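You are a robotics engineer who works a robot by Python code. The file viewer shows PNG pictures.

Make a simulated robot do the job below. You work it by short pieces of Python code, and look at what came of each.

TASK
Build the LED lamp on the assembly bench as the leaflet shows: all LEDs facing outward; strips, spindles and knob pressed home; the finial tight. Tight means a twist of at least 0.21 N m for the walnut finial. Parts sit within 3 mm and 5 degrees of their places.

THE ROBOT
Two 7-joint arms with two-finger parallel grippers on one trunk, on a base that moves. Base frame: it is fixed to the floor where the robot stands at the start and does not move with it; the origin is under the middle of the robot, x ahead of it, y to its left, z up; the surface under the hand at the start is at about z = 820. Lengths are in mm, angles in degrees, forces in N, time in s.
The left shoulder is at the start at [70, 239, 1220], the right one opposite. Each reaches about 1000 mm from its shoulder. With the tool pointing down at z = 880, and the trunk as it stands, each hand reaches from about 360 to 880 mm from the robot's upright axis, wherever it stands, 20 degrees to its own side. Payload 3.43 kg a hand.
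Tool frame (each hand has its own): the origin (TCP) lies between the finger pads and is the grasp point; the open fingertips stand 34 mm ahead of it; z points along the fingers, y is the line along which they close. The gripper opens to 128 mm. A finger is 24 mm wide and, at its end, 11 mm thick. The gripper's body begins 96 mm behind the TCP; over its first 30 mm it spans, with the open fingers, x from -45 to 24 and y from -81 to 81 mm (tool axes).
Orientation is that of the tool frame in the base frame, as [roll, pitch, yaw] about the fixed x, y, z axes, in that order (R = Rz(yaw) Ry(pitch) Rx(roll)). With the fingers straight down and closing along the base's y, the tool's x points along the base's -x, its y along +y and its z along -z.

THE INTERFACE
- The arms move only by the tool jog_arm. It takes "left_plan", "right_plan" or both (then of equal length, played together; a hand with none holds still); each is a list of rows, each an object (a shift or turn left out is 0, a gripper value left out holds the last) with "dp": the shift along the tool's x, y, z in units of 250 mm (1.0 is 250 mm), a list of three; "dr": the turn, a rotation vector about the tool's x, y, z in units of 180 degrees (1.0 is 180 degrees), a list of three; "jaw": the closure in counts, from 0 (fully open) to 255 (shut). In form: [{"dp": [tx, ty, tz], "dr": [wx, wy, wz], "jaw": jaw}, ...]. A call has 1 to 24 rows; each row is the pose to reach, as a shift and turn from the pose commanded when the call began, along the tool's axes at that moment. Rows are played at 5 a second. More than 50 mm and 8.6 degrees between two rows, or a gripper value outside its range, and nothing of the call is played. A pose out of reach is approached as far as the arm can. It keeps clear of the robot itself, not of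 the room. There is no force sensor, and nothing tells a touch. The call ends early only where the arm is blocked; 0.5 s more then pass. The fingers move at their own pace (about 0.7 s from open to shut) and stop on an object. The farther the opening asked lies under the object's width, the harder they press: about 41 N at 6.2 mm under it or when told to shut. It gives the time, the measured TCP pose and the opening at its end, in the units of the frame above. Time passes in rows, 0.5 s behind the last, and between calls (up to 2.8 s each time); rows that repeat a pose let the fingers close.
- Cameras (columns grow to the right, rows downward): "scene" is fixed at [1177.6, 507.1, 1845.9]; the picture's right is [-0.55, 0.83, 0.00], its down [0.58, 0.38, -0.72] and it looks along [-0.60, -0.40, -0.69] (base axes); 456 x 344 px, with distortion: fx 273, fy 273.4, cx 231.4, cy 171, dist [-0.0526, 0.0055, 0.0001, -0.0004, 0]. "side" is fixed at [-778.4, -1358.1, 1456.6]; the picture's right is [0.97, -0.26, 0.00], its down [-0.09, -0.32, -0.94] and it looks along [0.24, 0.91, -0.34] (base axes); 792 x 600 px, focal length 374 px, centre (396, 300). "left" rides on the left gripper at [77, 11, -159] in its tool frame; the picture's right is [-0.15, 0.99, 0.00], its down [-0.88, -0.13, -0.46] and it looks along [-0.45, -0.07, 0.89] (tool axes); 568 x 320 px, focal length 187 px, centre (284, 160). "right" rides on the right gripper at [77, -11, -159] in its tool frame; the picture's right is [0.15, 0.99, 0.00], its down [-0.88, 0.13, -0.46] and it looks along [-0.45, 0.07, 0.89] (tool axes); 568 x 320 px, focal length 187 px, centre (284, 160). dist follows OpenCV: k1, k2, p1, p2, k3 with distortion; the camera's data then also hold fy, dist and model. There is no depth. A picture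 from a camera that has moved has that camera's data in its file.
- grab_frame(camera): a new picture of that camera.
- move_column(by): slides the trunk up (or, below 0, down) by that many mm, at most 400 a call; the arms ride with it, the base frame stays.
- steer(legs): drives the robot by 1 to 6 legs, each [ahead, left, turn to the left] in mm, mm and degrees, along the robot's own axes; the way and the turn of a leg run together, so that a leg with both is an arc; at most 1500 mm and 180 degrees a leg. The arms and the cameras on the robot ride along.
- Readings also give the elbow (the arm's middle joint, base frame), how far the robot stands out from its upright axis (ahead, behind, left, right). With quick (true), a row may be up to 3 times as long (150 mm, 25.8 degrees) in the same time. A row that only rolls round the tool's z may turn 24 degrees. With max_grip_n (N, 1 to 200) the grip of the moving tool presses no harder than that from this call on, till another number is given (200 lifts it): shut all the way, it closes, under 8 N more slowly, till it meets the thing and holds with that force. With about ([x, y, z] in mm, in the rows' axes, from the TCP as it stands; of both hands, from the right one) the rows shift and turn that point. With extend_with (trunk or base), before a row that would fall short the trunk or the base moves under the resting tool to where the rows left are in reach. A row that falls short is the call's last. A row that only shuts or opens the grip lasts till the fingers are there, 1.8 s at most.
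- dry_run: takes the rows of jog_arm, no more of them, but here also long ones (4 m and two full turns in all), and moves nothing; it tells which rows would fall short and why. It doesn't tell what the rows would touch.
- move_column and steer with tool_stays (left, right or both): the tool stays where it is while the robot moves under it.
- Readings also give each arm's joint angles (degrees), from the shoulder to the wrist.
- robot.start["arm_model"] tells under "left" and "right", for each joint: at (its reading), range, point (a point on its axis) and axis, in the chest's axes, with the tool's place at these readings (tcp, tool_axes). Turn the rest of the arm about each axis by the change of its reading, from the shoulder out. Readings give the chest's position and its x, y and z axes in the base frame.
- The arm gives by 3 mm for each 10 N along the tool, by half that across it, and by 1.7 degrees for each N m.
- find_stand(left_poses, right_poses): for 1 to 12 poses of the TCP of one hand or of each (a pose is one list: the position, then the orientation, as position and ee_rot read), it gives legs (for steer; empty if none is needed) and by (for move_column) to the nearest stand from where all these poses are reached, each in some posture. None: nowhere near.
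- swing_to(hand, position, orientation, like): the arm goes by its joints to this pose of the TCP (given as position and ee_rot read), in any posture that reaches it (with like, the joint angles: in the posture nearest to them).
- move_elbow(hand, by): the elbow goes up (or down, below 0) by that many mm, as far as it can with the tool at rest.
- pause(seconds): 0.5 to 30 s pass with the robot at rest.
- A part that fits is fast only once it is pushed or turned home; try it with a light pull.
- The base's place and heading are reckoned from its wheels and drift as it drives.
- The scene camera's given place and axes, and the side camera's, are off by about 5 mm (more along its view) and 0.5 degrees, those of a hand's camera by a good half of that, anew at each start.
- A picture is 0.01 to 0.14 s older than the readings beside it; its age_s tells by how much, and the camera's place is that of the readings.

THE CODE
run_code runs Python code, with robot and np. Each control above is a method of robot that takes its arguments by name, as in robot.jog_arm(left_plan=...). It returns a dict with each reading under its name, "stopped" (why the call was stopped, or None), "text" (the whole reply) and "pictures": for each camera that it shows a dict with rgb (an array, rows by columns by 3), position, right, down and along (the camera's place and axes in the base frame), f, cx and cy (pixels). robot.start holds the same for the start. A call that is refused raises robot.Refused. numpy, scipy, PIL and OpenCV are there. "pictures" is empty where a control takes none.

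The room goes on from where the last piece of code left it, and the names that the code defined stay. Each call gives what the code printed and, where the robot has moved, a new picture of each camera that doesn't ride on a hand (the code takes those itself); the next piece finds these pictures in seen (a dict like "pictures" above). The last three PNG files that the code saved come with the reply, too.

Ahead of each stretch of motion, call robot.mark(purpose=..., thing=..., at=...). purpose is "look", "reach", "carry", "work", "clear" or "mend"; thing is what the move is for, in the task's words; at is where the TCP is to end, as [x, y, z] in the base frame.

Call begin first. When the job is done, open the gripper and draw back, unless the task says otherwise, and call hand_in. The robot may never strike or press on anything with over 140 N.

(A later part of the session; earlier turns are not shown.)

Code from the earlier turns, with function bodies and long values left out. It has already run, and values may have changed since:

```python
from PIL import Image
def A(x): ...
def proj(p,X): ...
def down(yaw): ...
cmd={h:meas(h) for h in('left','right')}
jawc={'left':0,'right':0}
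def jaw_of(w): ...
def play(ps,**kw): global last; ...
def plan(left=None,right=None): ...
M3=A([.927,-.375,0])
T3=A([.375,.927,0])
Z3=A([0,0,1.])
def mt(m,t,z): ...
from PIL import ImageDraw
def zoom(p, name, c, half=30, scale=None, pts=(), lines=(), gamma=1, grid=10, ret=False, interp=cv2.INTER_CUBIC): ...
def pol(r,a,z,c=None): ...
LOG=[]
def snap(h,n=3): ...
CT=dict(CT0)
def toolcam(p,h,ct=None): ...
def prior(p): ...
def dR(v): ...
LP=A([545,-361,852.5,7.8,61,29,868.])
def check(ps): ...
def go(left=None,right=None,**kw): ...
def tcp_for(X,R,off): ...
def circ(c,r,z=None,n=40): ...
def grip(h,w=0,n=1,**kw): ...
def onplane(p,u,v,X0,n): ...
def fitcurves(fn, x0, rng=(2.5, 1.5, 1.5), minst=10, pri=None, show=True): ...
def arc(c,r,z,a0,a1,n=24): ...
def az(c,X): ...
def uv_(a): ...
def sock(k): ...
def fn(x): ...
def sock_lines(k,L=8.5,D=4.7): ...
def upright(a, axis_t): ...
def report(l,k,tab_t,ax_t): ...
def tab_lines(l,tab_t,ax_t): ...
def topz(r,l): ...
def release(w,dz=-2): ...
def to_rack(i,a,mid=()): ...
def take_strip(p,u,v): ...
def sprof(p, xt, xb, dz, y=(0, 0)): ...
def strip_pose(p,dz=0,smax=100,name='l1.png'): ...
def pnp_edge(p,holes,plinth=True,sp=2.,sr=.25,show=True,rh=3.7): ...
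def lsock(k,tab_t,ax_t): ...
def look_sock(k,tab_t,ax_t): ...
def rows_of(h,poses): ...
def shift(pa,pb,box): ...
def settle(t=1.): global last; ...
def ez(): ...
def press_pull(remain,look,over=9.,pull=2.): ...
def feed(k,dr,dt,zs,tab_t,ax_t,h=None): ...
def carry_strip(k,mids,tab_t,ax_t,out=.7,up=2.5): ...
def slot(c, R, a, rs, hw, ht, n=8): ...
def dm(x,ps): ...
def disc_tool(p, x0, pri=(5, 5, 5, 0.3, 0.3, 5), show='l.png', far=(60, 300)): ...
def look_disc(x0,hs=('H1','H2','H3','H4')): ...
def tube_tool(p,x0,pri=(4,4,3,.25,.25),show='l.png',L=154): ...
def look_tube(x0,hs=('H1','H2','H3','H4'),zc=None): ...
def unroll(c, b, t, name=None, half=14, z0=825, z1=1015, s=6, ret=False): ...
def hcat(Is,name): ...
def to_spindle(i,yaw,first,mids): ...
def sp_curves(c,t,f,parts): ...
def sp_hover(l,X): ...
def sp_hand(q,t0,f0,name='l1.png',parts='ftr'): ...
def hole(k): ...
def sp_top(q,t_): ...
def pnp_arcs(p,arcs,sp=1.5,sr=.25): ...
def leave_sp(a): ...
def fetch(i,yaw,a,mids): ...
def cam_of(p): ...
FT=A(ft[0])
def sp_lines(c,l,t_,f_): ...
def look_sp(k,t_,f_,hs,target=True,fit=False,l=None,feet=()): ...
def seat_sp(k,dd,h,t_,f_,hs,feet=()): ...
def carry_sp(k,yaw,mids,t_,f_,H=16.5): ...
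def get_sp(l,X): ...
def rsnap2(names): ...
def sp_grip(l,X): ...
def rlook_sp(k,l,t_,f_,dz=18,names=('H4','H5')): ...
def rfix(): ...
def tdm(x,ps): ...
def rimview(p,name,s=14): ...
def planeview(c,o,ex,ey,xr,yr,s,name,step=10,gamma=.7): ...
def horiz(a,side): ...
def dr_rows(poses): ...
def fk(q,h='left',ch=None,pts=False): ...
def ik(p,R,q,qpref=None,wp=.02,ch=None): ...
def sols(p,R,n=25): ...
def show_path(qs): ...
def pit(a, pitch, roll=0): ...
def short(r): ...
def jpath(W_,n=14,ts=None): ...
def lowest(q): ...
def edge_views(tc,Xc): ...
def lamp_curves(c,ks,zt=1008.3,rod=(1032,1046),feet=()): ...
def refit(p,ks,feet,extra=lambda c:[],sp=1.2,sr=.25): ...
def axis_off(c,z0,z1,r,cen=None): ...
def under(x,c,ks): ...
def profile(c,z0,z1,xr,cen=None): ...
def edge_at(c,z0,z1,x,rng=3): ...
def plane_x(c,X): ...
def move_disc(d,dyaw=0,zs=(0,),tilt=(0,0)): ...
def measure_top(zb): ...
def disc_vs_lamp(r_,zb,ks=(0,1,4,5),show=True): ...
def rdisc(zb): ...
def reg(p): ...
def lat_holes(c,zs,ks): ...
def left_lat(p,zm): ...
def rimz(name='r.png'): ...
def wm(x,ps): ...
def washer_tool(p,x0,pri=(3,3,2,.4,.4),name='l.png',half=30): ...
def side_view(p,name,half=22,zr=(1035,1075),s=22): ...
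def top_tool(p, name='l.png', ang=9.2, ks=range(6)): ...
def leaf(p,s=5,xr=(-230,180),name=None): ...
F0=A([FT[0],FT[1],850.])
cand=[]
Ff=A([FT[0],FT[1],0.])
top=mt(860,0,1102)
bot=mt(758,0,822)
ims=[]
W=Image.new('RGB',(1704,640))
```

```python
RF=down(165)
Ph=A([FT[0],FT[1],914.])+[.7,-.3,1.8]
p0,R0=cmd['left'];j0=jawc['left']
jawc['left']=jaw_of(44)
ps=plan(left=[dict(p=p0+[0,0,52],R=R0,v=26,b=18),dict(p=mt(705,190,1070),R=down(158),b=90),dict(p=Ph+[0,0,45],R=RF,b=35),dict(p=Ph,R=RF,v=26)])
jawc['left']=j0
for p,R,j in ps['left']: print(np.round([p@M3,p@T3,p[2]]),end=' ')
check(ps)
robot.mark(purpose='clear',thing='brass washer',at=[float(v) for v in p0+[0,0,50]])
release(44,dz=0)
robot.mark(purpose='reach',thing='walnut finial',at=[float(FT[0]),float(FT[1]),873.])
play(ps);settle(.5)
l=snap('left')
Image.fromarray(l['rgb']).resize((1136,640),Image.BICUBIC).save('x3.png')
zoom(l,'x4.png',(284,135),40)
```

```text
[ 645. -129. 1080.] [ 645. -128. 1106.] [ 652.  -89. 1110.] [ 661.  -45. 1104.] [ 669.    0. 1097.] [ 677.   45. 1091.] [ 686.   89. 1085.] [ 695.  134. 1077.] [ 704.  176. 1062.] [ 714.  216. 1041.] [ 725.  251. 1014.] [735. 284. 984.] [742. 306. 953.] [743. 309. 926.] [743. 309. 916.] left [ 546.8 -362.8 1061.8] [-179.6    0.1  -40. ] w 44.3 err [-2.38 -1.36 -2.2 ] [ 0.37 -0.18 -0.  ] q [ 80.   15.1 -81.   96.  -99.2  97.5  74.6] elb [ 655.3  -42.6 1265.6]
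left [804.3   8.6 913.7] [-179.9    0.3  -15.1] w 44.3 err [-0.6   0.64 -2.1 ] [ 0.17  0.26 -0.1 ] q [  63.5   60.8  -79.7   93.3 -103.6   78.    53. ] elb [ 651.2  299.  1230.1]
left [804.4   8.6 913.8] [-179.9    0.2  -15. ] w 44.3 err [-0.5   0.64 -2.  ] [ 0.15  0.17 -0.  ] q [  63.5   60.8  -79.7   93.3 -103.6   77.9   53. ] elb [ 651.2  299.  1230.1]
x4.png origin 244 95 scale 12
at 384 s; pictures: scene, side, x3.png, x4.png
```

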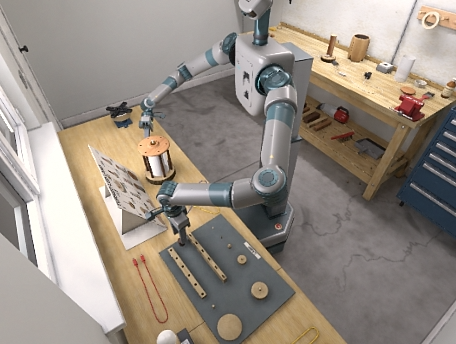

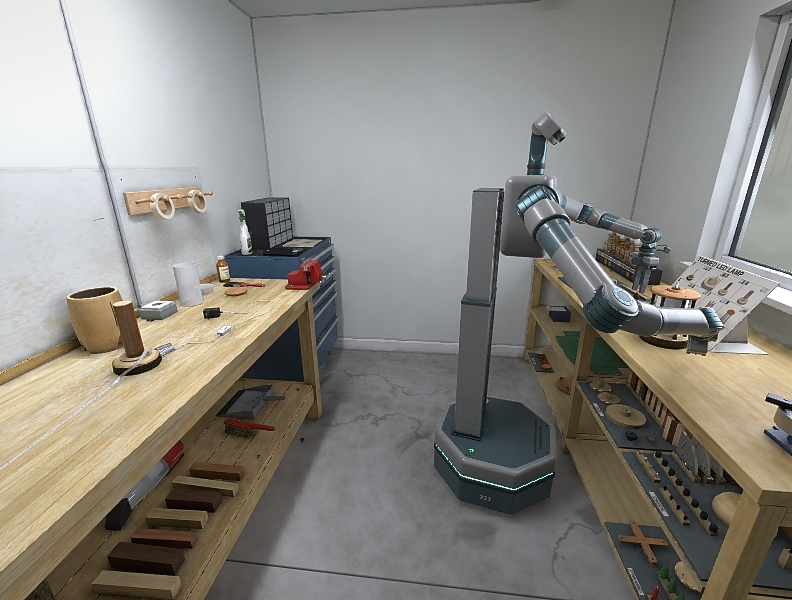

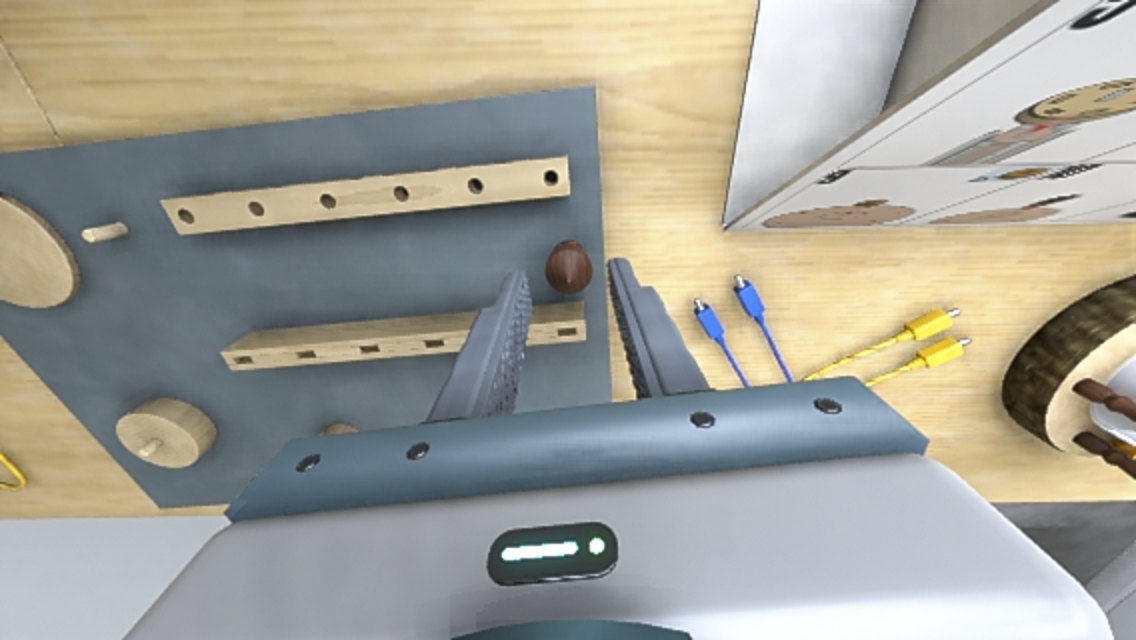

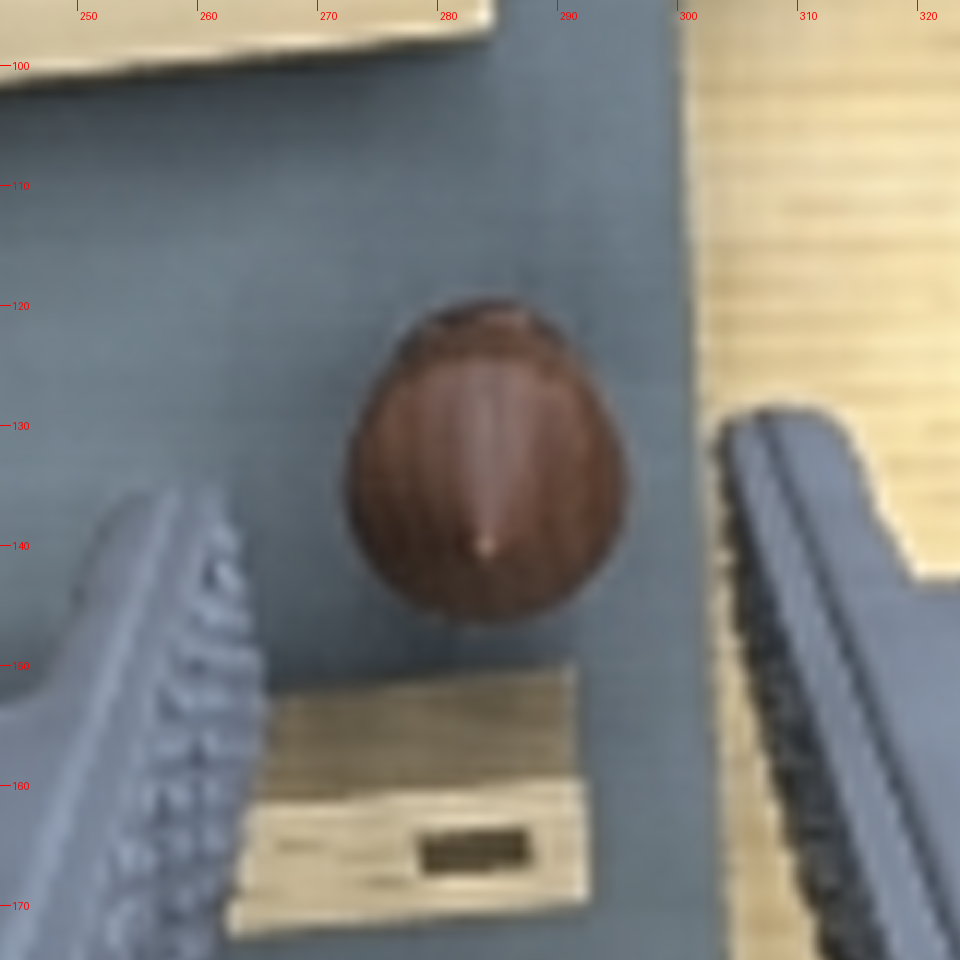

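```python
def tri_tip(ids_uv):
    Am=np.zeros((3,3));b=np.zeros(3)
    for c,uv in ids_uv:
        X=onplane(c,*uv,z=0) if False else None
# multi-view fit of ring (centre, z, R)
views=[cam_of(LOG[i]) for i in (128,147,136,199,197,200)]+[cam_of(l)]
def ringcurves(x,vs=views):
    out=[]
    for c in vs:
        a=az(c,x[:3]);el=np.degrees(np.arctan2(c['position'][2]-x[2],np.linalg.norm(c['position'][:2]-x[:2])))
        A_=np.linspace(a+180-85,a+180+85,24) if el>52 else np.r_[np.linspace(a+95,a+135,10),np.linspace(a+225,a+265,10)]
        out.append((c,A([pol(x[3],t,x[2],x) for t in A_])))
    return out
x=fitcurves(ringcurves,[FT[0],FT[1],856,14.3],rng=(2.5,1.5,1.2))
tc=toolcam(l,'left',CT);P,R=prior(l);print(P)
zr=P[2]-x[2]
y=fitcurves(lambda y:[(tc,A([[y[0]+y[2]*np.cos(t),y[1]+y[2]*np.sin(t),zr] for t in np.radians(np.linspace(90,270,30))]))],[0,0,14.3],rng=(2.5,1.5,1.2))
print('ring in tool',y,zr,'world',P+R@[y[0],y[1],zr])
zoom(tc,'x5.png',(284,135),24,lines=[circ([y[0],y[1],zr],y[2]),circ([y[0],y[1],P[2]-829],11.3)],pts=[A([y[0],y[1],P[2]-871])])
```

```text
fit [804.15   7.94 857.73  14.58] [(24, -0.07, 0.17), (24, -0.08, 0.29), (24, -0.11, 0.36), (20, 0.33, 0.29), (20, -0.32, 0.47), (24, -0.37, 0.4), (24, 0.11, 0.08)]
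[804.61   7.79 915.11]
fit [-0.46  0.06 14.38] [(30, 0.0, 0.08)]
ring in tool [-0.46  0.06 14.38] 57.38379379779076 world [804.06   7.95 857.73]
x5.png origin 260 111 scale 20
at 384 s; pictures: x5.png
```

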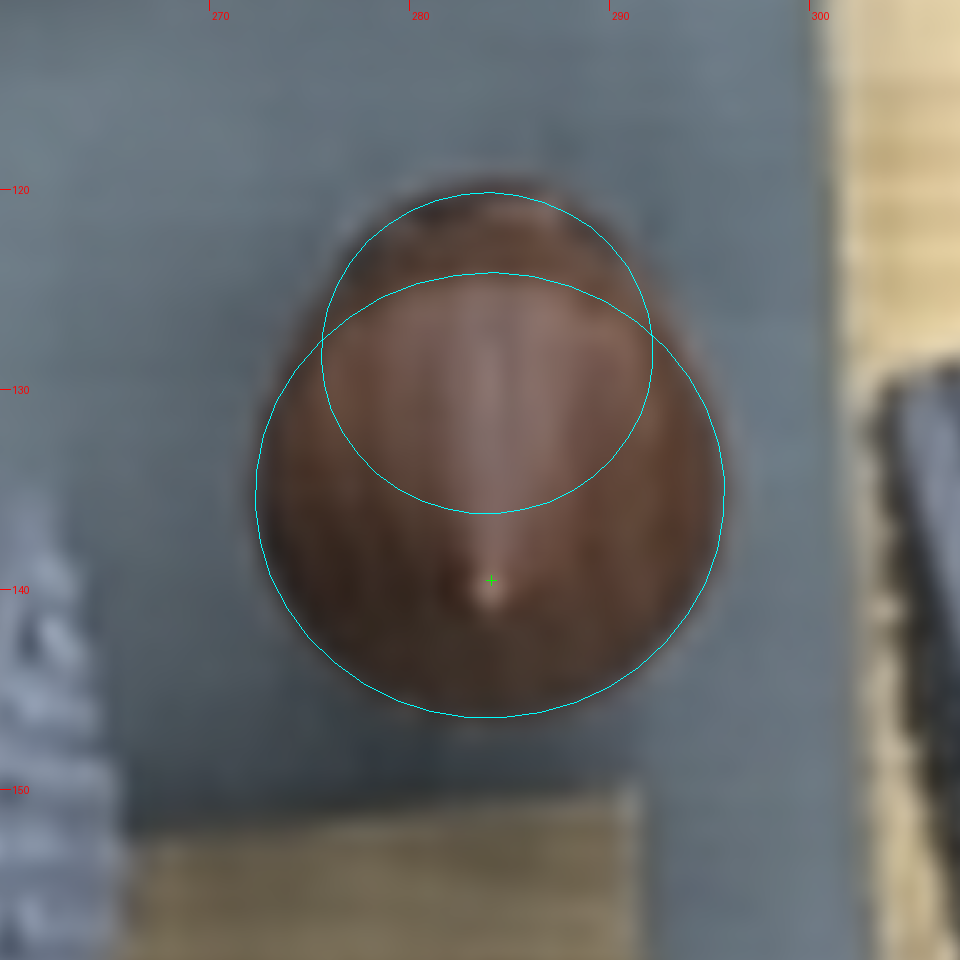

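```python
Pg=cmd['left'][0]+RF@[-.3,0,42.]
go(left=[dict(p=Pg,R=RF,w=38,v=16)])
f0=snap('left')
grip('left',0,max_grip_n=30)
f1=snap('left')
def fin_tool(p,zr,name=None,R0=14.4,x0=(0,0),half=30):
    tc=toolcam(p,'left',CT)
    fn=lambda y:[(tc,arc(y,R0,zr,125,235,30)),(tc,arc(y,R0,zr,-50,50,20))]
    y=fitcurves(fn,list(x0),rng=(2.5,1.5,1.2))
    I=zoom(tc,name or 'tmp',(284,155),half,lines=[circ([y[0],y[1],zr],R0),circ([y[0],y[1],zr+29],11.8)],pts=[A([y[0],y[1],zr-15])],ret=True,gamma=.7,scale=14)
    return y,I
y0,I0=fin_tool(f0,15.5);y1,I1=fin_tool(f1,15.5)
W=Image.new('RGB',(I0.width*2,I0.height));W.paste(I0,(0,0));W.paste(I1,(I0.width,0));W.save('x6.png')
```

```text
left [804.1   6.1 872.6] [-179.8    0.1  -15. ] w 38.2 err [-0.51 -1.94 -1.2 ] [ 0.22  0.04 -0.  ] q [  60.2   58.9  -80.5   90.  -105.7   74.    52.3] elb [ 645.7  295.1 1211.8]
left [804.1   6.4 872.4] [-179.8    0.2  -15. ] w 28.0 err [-0.51 -1.64 -1.4 ] [ 0.24  0.14 -0.  ] q [  60.1   58.9  -80.5   89.9 -105.6   74.    52.1] elb [ 645.7  295.1 1211.8]
fit [-1.53 -1.23] [(23, -0.13, 0.32), (20, -0.13, 0.27)]
tmp origin 254 125 scale 14
fit [-1.72 -0.75] [(22, -0.07, 0.65), (20, 0.05, 0.28)]
tmp origin 254 125 scale 14
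at 387 s; pictures: scene, side, x6.png
```

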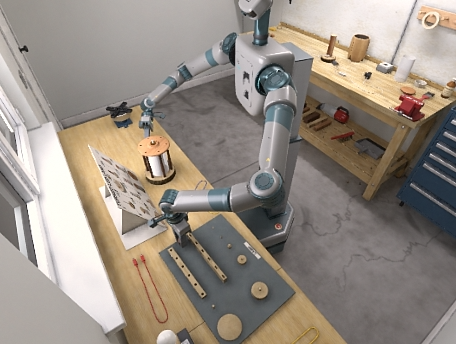

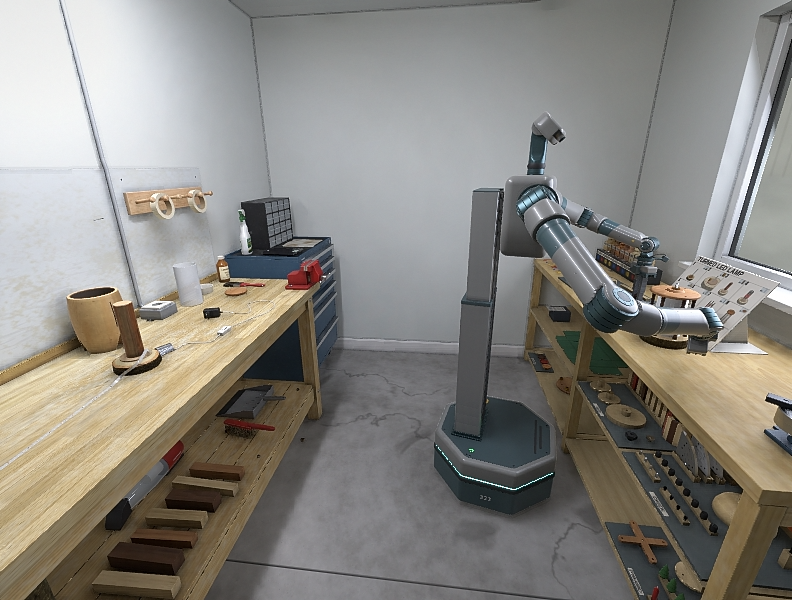

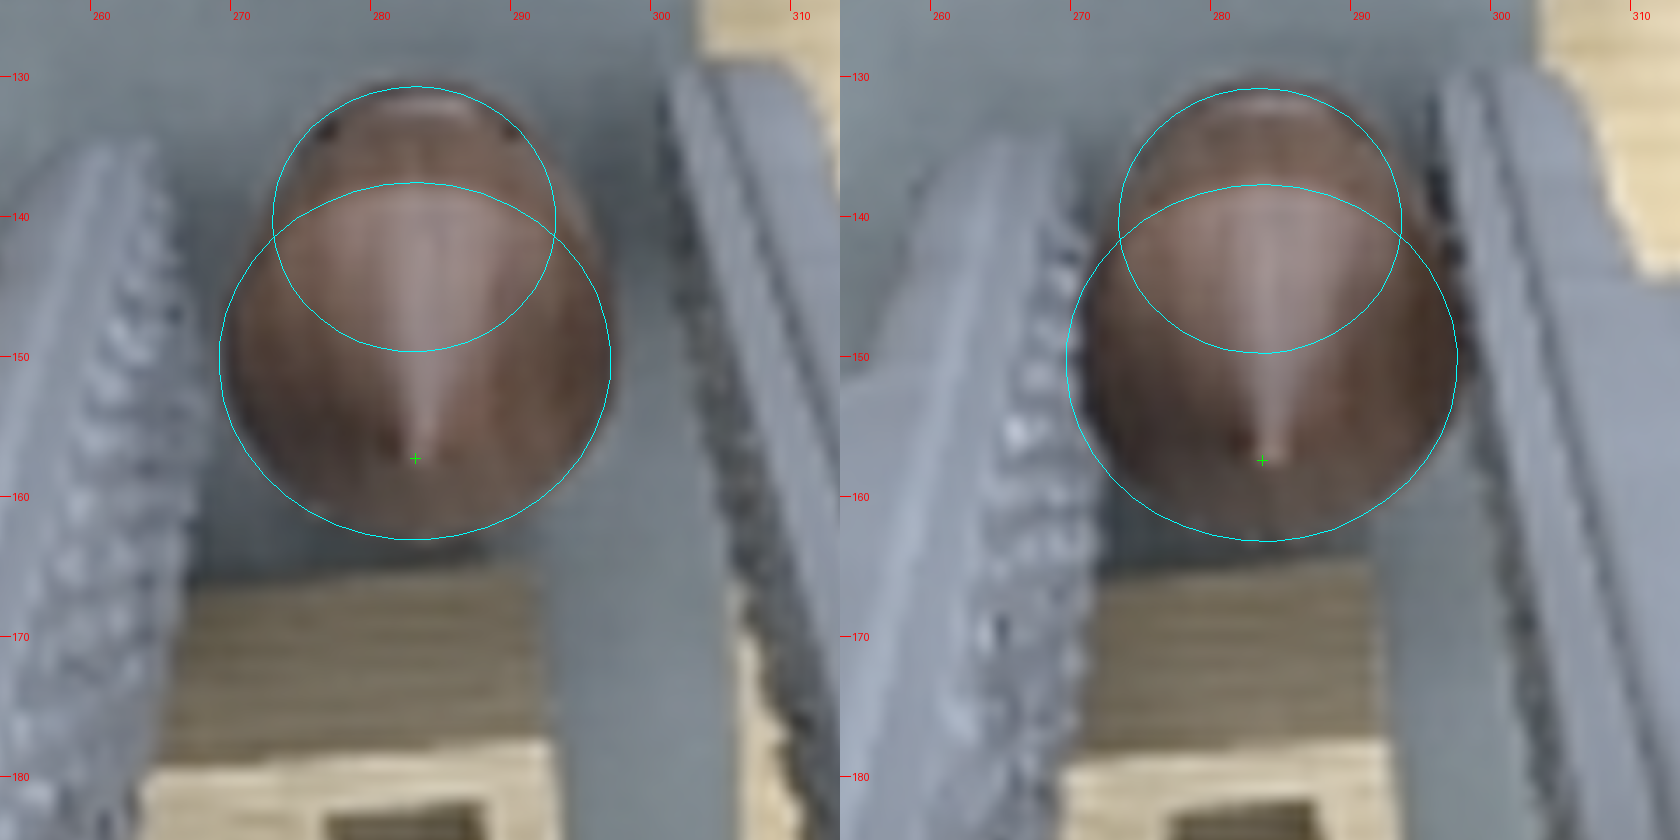

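```python
YAW=228;RL=down(YAW)
offF=A([-1.5,-.3,44.])
Pt=tcp_for([LP[0]+.3,LP[1],1054.5],RL,offF)+[1.0,.5,1.8]
p0=cmd['left'][0]
wp=[dict(p=p0+[0,0,75],R=RF,v=30,b=35),dict(p=mt(705,235,1065),R=down(180),b=70),dict(p=Pt+T3*70+[0,0,24],R=down(222),b=50),dict(p=Pt+[0,0,12],R=RL,v=32,b=10),dict(p=Pt,R=RL,v=14)]
ps=plan(left=wp)
for p,R,j in ps['left']: print(np.round([p@M3,p@T3,p[2]]),end=' ')
check(ps)
robot.mark(purpose='carry',thing='walnut finial',at=[float(v) for v in Pt-[0,0,8]])
play(ps);settle(.7)
l=snap('left');r=rfix()
c0,up,ang=top_tool(l,'x7.png',ks=range(6))
c=side_view(r,'x8.png',half=25,zr=(1030,1100),s=14)
```

```text
[743. 309. 892.] [743. 309. 922.] [739. 302. 956.] [728. 280. 994.] [ 716.  255. 1030.] [ 705.  222. 1058.] [ 694.  181. 1075.] [ 685.  137. 1085.] [ 677.   93. 1094.] [ 668.   50. 1103.] [ 659.    6. 1112.] [ 651.  -37. 1119.] [ 647.  -74. 1120.] [ 647. -107. 1116.] [ 647. -127. 1106.] [ 647. -127. 1100.] left [ 550.3 -361.6 1097.7] [-179.9    0.1   48. ] w 28.0 err [-1.46 -1.21 -2.6 ] [-0.01  0.14 -0.  ] q [ 83.8  15.5 -80.4  96.1 -95.1  98.4 163. ] elb [ 656.9  -39.8 1289.9]
left [ 549.4 -361.3 1097.4] [-179.9    0.    48. ] w 28.0 err [-2.36 -0.91 -2.9 ] [ 0.07  0.07 -0.  ] q [ 83.9  15.4 -80.5  95.9 -95.1  98.4 162.9] elb [ 657.   -43.6 1289.8]
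disc centre in tool [-0.54 -1.26 75.81] angle 8.066076028406284 res [[0.2, 0.5], [-0.4, -0.1], [-1.2, 0.0], [1.1, -0.3], [0.5, -1.2], [-0.1, 1.0]]
x7.png origin 222 60 scale 8
at 391 s; pictures: scene, side, x7.png, x8.png
```

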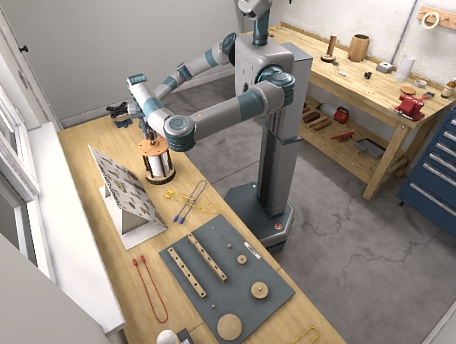

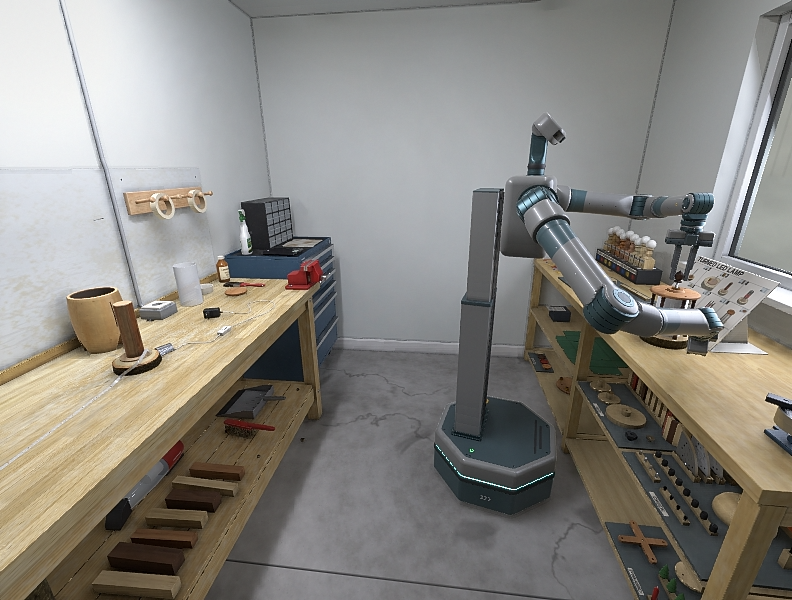

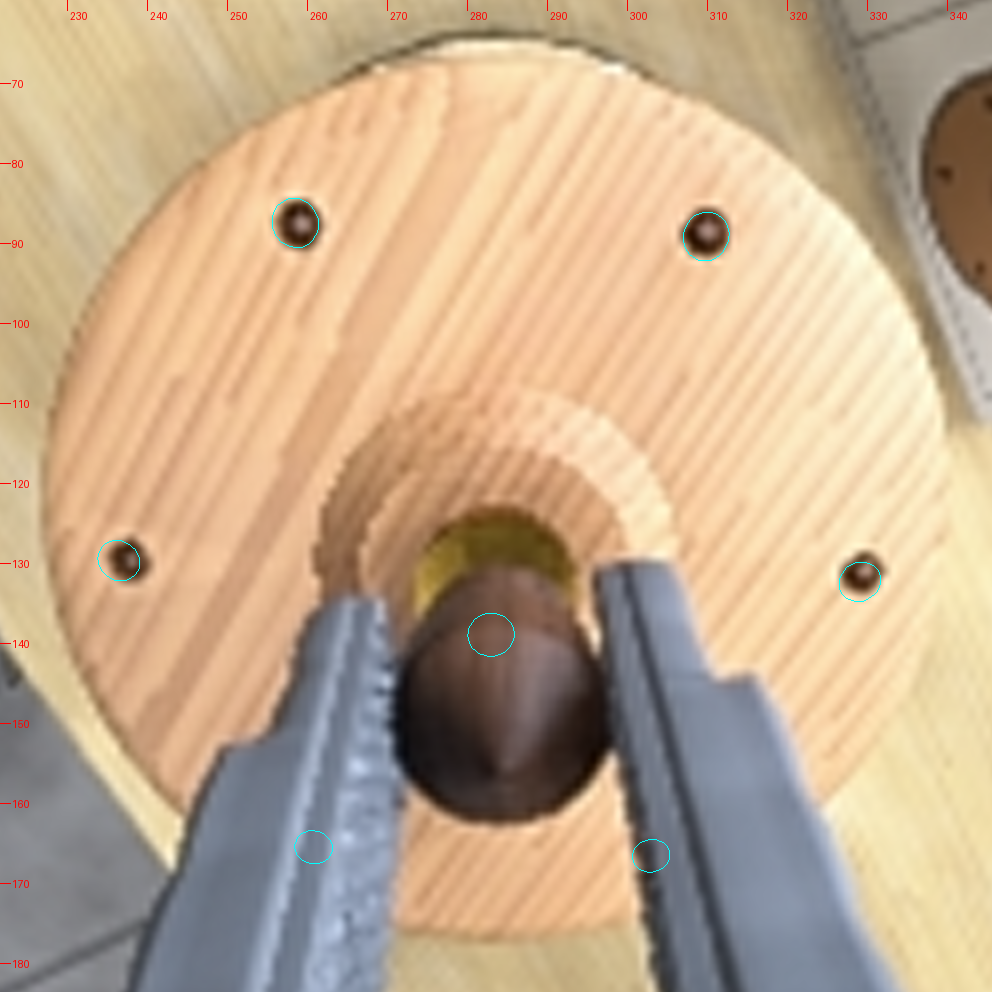

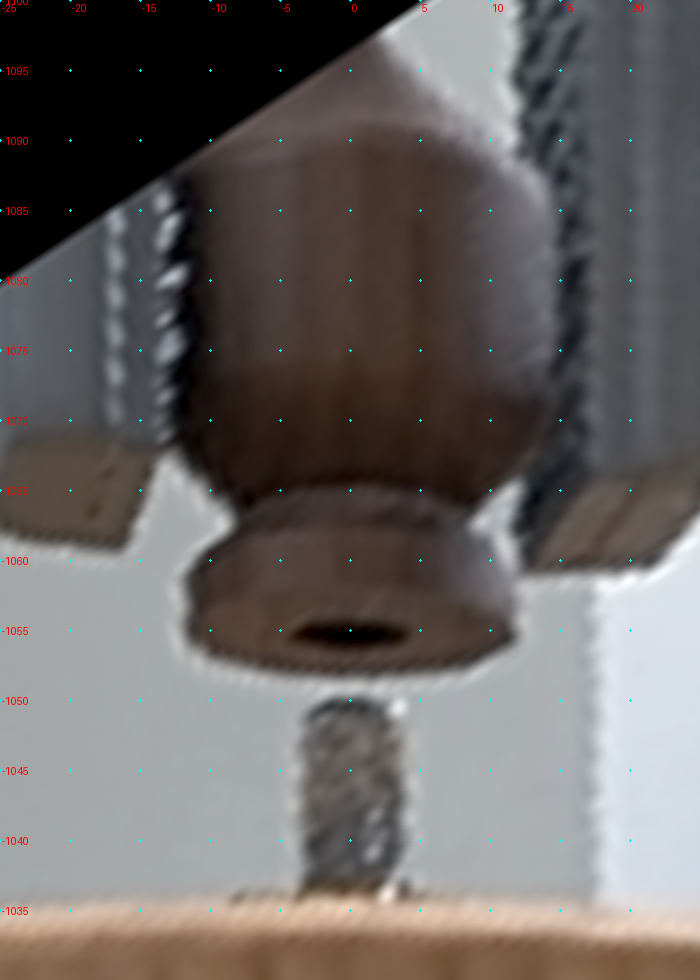

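```python
tc=toolcam(l,'left',CT)
def lamp_tool(p,name=None,x0=None,Rd=76.,a0=-115,a1=115):
    # disc rim + boss foot; lamp axis in the tool frame
    tc=toolcam(p,'left',CT);P,R=prior(p);up=R.T@Z3
    c0=R.T@([LP[0]+.3,LP[1],1021.5]-P) if x0 is None else A(x0)
    def ring(x,r,h,a0,a1,n):
        X=arc(x[:3]+up*h,r,0,a0,a1,n);X[:,2]=(x[:3]+up*h)[2]-((X[:,:2]-(x[:3]+up*h)[:2])@up[:2])/up[2];return X
    fn=lambda x:[(tc,ring(x,Rd,0,30,125,30)),(tc,ring(x,Rd,0,-125,-30,30)),(tc,ring(x,Rd,0,168,192,10)),(tc,ring(x,x[3],3,-60,60,20))]
    x=fitcurves(fn,[*c0,13.4],rng=(2.5,1.5,1.2))
    if name: zoom(tc,name,(284,122),62,lines=[c[1] for c in fn(x)])
    return x[:3],up
cc,up=lamp_tool(l,'x9.png')
print(top_tool(l,None,ks=[0,1,2,5]))
print(top_tool(l,None,ks=[5,0,1,2],ang=8.5))
for zr in (12.3,):
    y=fitcurves(lambda y:[(tc,arc(y,y[2],zr,130,230,30))],[0,0,14.4],rng=(2.5,1.5,1.2),pri=(5,5,.15))
    y2=fitcurves(lambda y:[(tc,arc(y,11.8,zr+29,-45,45,30))],[0,0],rng=(2.5,1.5,1.2))
zoom(tc,'y1.png',(284,145),26,lines=[circ([y[0],y[1],zr],y[2]),circ([y2[0],y2[1],zr+29],11.8),circ(cc+up*12,13.3),circ(cc+up*28,3.4)],gamma=.7)
```

```text
fit [-0.97 -0.57 83.42 10.39] [(29, 0.05, 0.3), (30, 0.0, 0.3), (10, -0.56, 0.62), (20, -0.05, 0.35)]
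x9.png origin 222 60 scale 8
disc centre in tool [-0.84 -0.54 78.75] angle 8.723834627368296 res [[0.0, 0.0], [0.0, 0.1], [-0.1, -0.0], [0.0, -0.0]]
(array([-0.84, -0.54, 78.75]), array([ 0., -0., -1.]), np.float64(8.723834627368296))
disc centre in tool [-0.84 -0.54 78.75] angle 8.722400513034419 res [[0.0, -0.0], [0.0, 0.0], [0.0, 0.1], [-0.1, -0.0]]
(array([-0.84, -0.54, 78.75]), array([ 0., -0., -1.]), np.float64(8.722400513034419))
fit [ 0.56 -0.1  14.37] [(30, -0.03, 0.12)]
fit [-0.05  0.03] [(30, 0.0, 0.12)]
y1.png origin 258 119 scale 19
at 391 s; pictures: x9.png, y1.png
```

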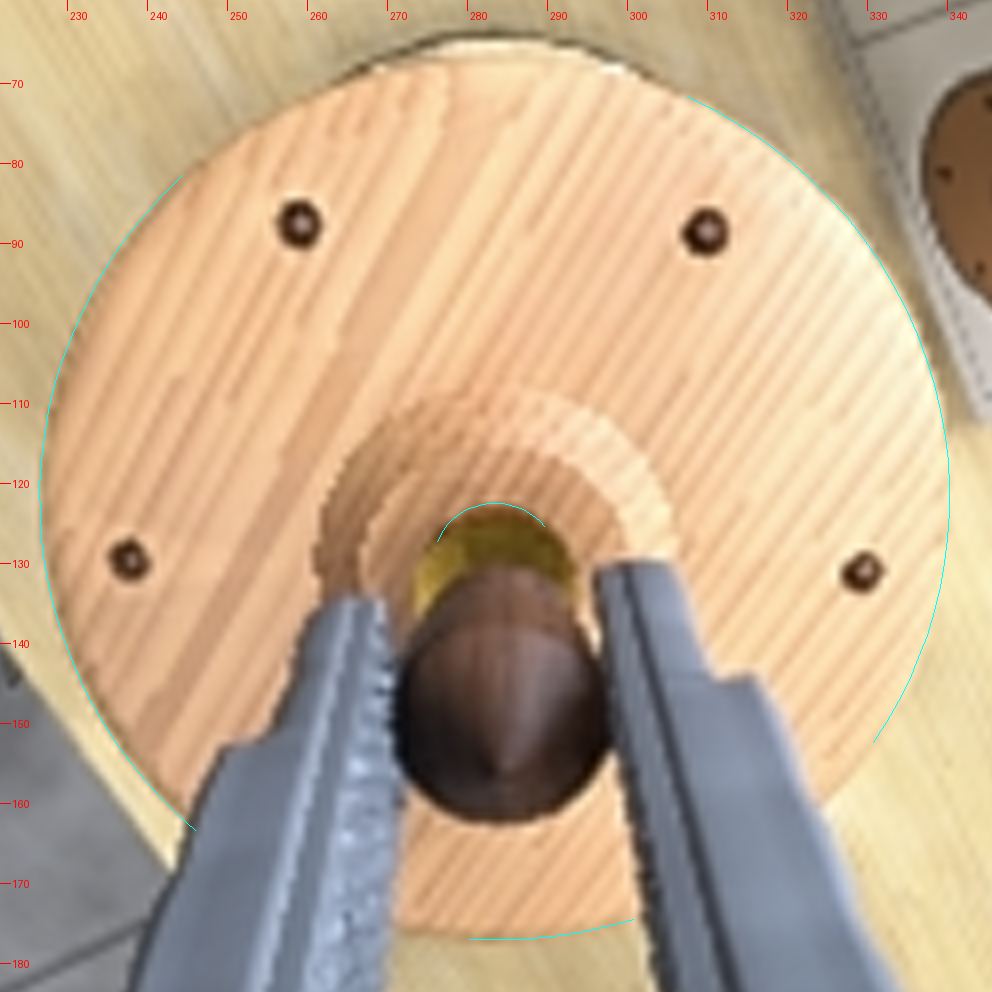

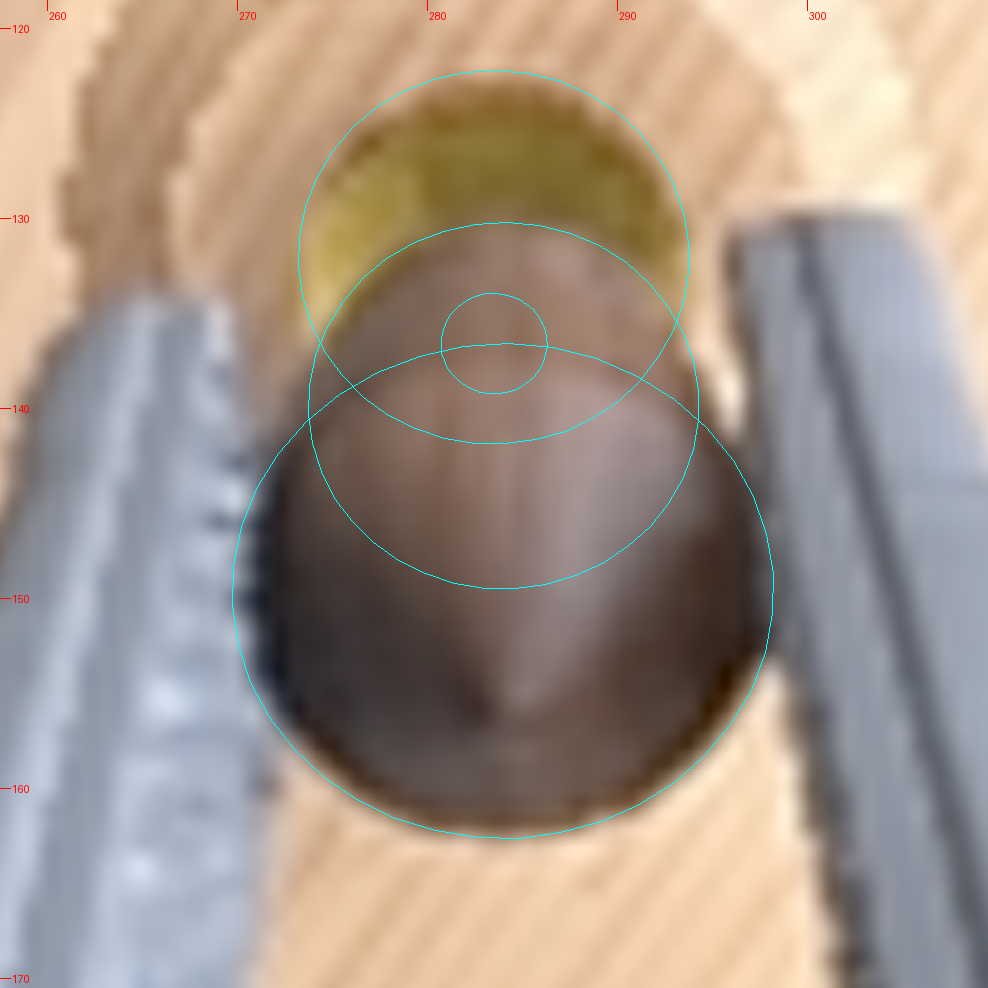

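```python
Ph=cmd['left'][0].copy();hov_r=r;hov_l=l
go(left=[dict(p=Ph+RL@[-.1,-.35,9.5],R=RL,v=3.5)])
l=snap('left');r=rfix()
print(top_tool(l,None,ks=[0,1,2,5])[0])
c=side_view(r,'y2.png',half=25,zr=(1030,1100),s=14)
```

```text
left [ 549.2 -363.3 1089.3] [-179.6   -0.1   48. ] w 28.0 err [-2.23 -3.07 -1.5 ] [0.34 0.23 0.  ] q [ 83.2  15.3 -80.9  95.7 -95.8  97.9 162.7] elb [ 659.4  -45.6 1288.1]
disc centre in tool [-0.68 -0.92 69.61] angle 8.709183743449225 res [[-0.1, -0.0], [0.0, 0.1], [-0.0, -0.0], [0.1, 0.0]]
[-0.68 -0.92 69.61]
at 392 s; pictures: scene, side, y2.png
```

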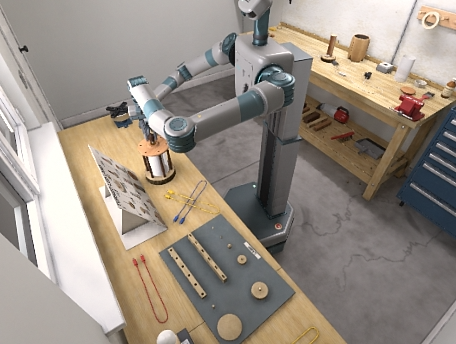

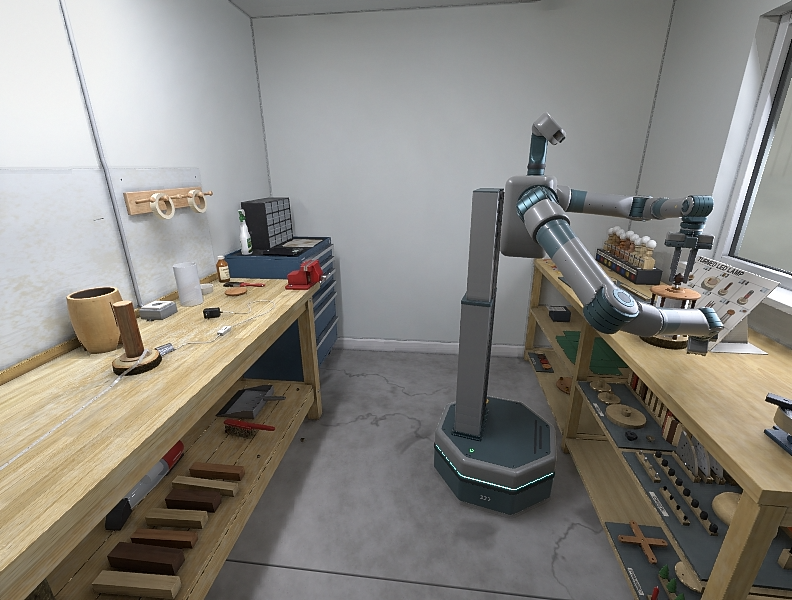

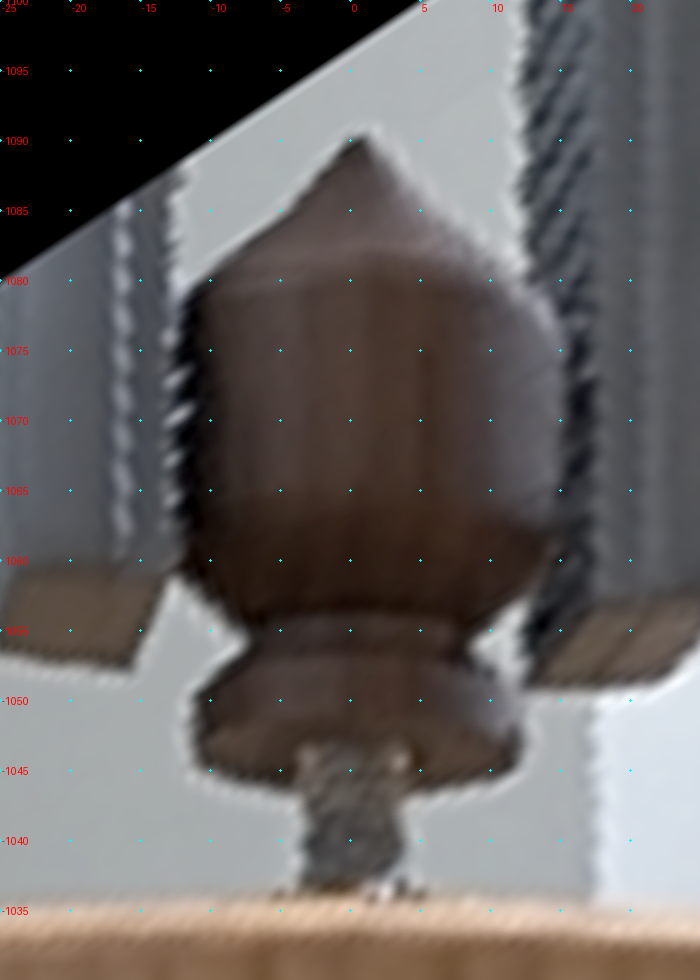

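```python
r_a=r
go(left=[dict(p=cmd['left'][0]+RL@[-.1,-.4,4.],R=RL,v=2.5)])
l=snap('left');r=rfix()
print(top_tool(l,None,ks=[0,1,2,5])[0])
c=side_view(r,'y3.png',half=25,zr=(1030,1100),s=14)
```

```text
left [ 549.5 -363.9 1083.3] [-179.6    0.    48. ] w 28.0 err [-1.57 -3.86 -3.5 ] [ 0.27  0.3  -0.  ] q [ 82.8  15.4 -81.2  95.9 -96.2  97.6 162.8] elb [ 659.2  -40.2 1283.1]
disc centre in tool [-0.53 -0.69 64.57] angle 8.683588792115625 res [[-0.0, 0.0], [-0.1, 0.0], [0.0, -0.0], [0.1, 0.0]]
[-0.53 -0.69 64.57]
at 394 s; pictures: scene, side, y3.png
```

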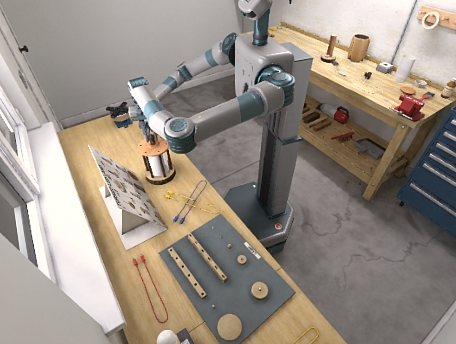

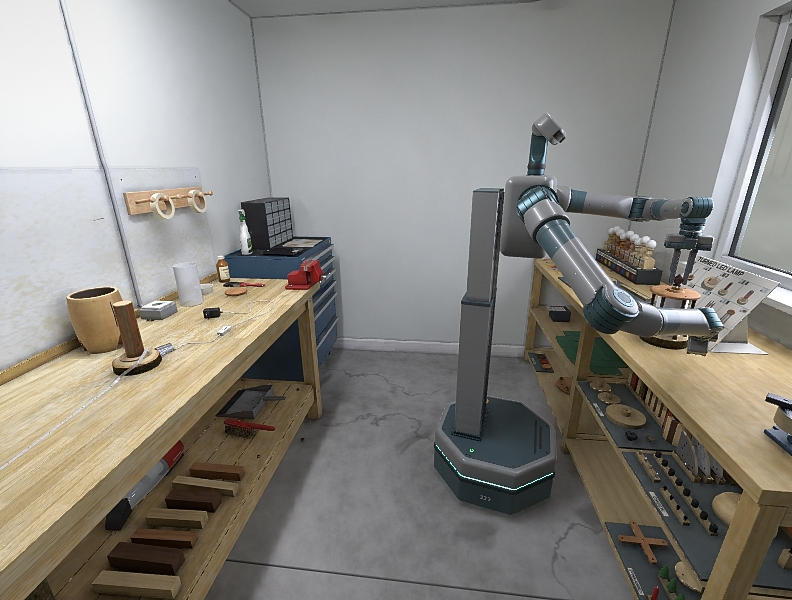

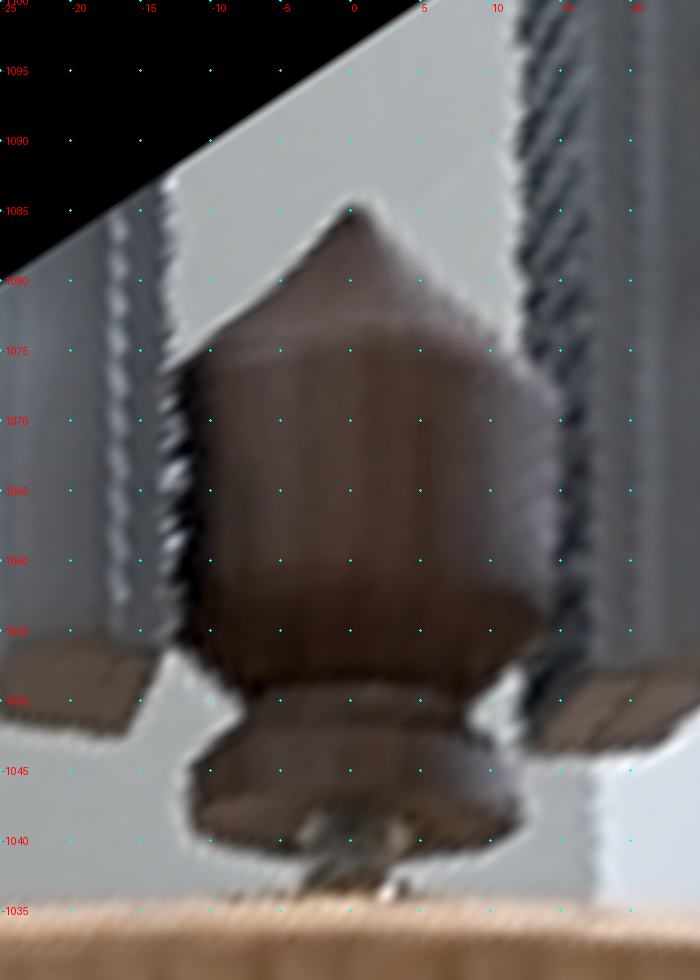

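```python
r_b=r
go(left=[dict(p=cmd['left'][0]+RL@[0,-.2,5.],R=RL,v=2.5)])
l=snap('left');r=rfix()
print(top_tool(l,None,ks=[0,1,2,5])[0])
c=side_view(r,'y4.png',half=25,zr=(1030,1100),s=14)
```

```text
left [ 549.3 -361.7 1082.1] [-179.9    0.    48. ] w 28.0 err [-1.62 -1.79  0.3 ] [ 0.07  0.07 -0.  ] q [ 82.6  15.6 -81.2  96.2 -96.5  97.3 162.8] elb [ 659.9  -38.9 1279.5]
disc centre in tool [-1.33 -0.57 62.74] angle 8.662326609884 res [[0.1, 0.0], [-0.0, -0.0], [-0.0, 0.0], [-0.0, -0.1]]
[-1.33 -0.57 62.74]
at 395 s; pictures: scene, side, y4.png
```

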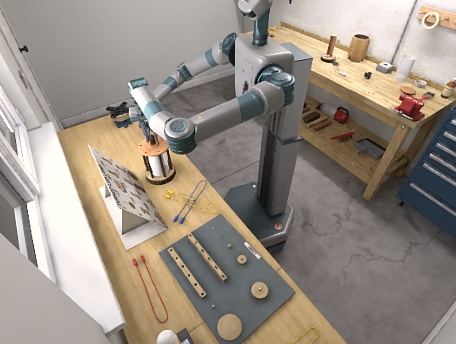

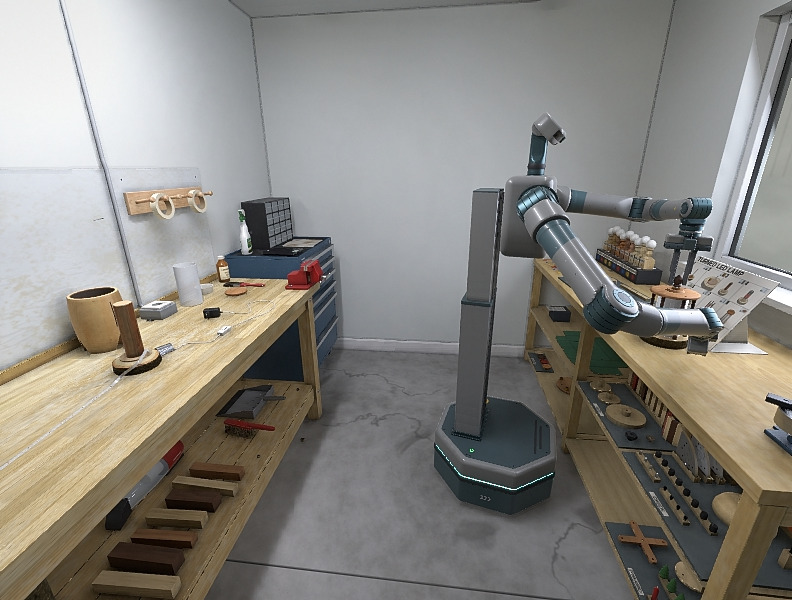

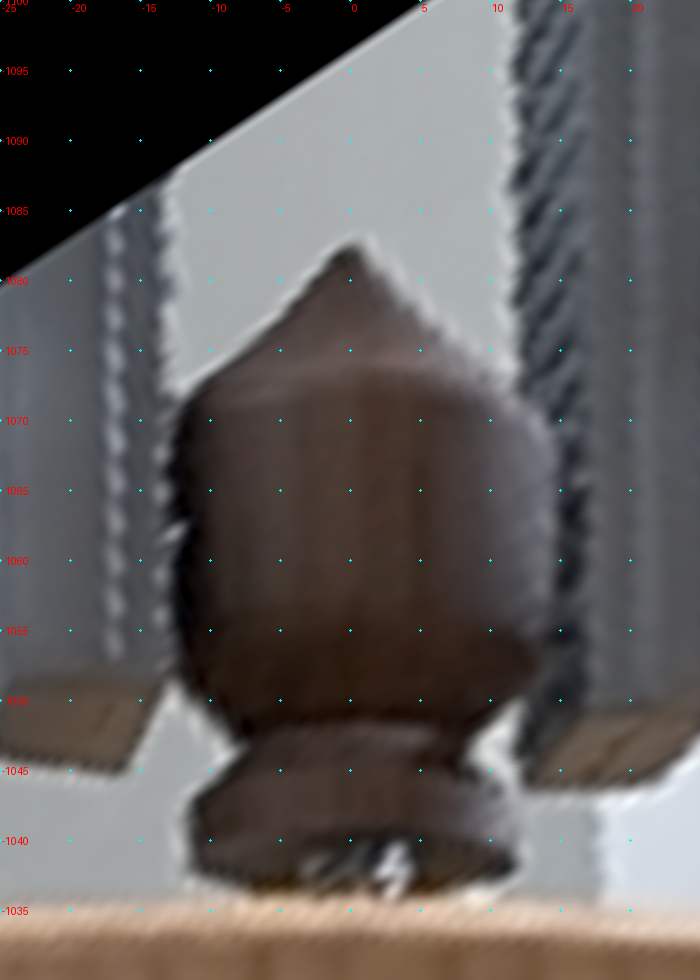

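```python
r_c=r;l_c=l
def roll_rows(y0,y1,dz=0,step=20,jaw=None,dxy=(0,0)):
    p0=cmd['left'][0];j=jawc['left'] if jaw is None else jaw
    n=int(np.ceil(abs(y1-y0)/step))+1
    w=np.ones(n)
    if n>=4: w[0]=.55;w[-1]=.45
    s=np.cumsum(w)/w.sum()
    return [(p0+A([dxy[0],dxy[1],dz])*k,down(y0+(y1-y0)*k),j) for k in s]
robot.mark(purpose='work',thing='walnut finial',at=[float(v) for v in cmd['left'][0]-[0,0,1]])
ps={'left':roll_rows(228,48,dz=-.6)}
print(np.round([x['dr'][2]*180 for x in rows_of('left',ps['left'])],1))
try: play(ps)
except robot.Refused as e:
    print('refused',e);play({'left':roll_rows(228,48,dz=0)})
YAW=48
l=snap('left');r=rfix()
def vis(yaw,ang=8.7):
    # holes that the fingers do not hide: angle from the camera's side
    return [k for k in range(6) if abs((ang+60*k-(yaw+180)+180)%360-180)<122]
print(vis(228),vis(YAW),top_tool(l,'y5.png',ks=vis(YAW))[0])
c=side_view(r,'y6.png',half=25,zr=(1030,1100),s=14)
```

```text
[ 11.  31.  51.  71.  91. 111. 131. 151. 171. 180.]
left [ 547.4 -361.2 1081.9] [-179.9   -0.2 -132.1] w 28.0 err [-3.52 -1.29  0.7 ] [-0.22  0.06 -0.1 ] q [ 85.9  16.1 -86.7  96.5 -93.9  92.3 -16.6] elb [ 660.3  -39.  1306.7]
disc centre in tool [-1.02  0.56 61.72] angle 7.242269662525381 res [[0.1, -0.0], [-0.1, 0.0], [0.0, -0.0], [-0.0, -0.0]]
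y5.png origin 222 60 scale 8
[0, 1, 2, 5] [2, 3, 4, 5] [-1.02  0.56 61.72]
at 397 s; pictures: scene, side, y5.png, y6.png
```

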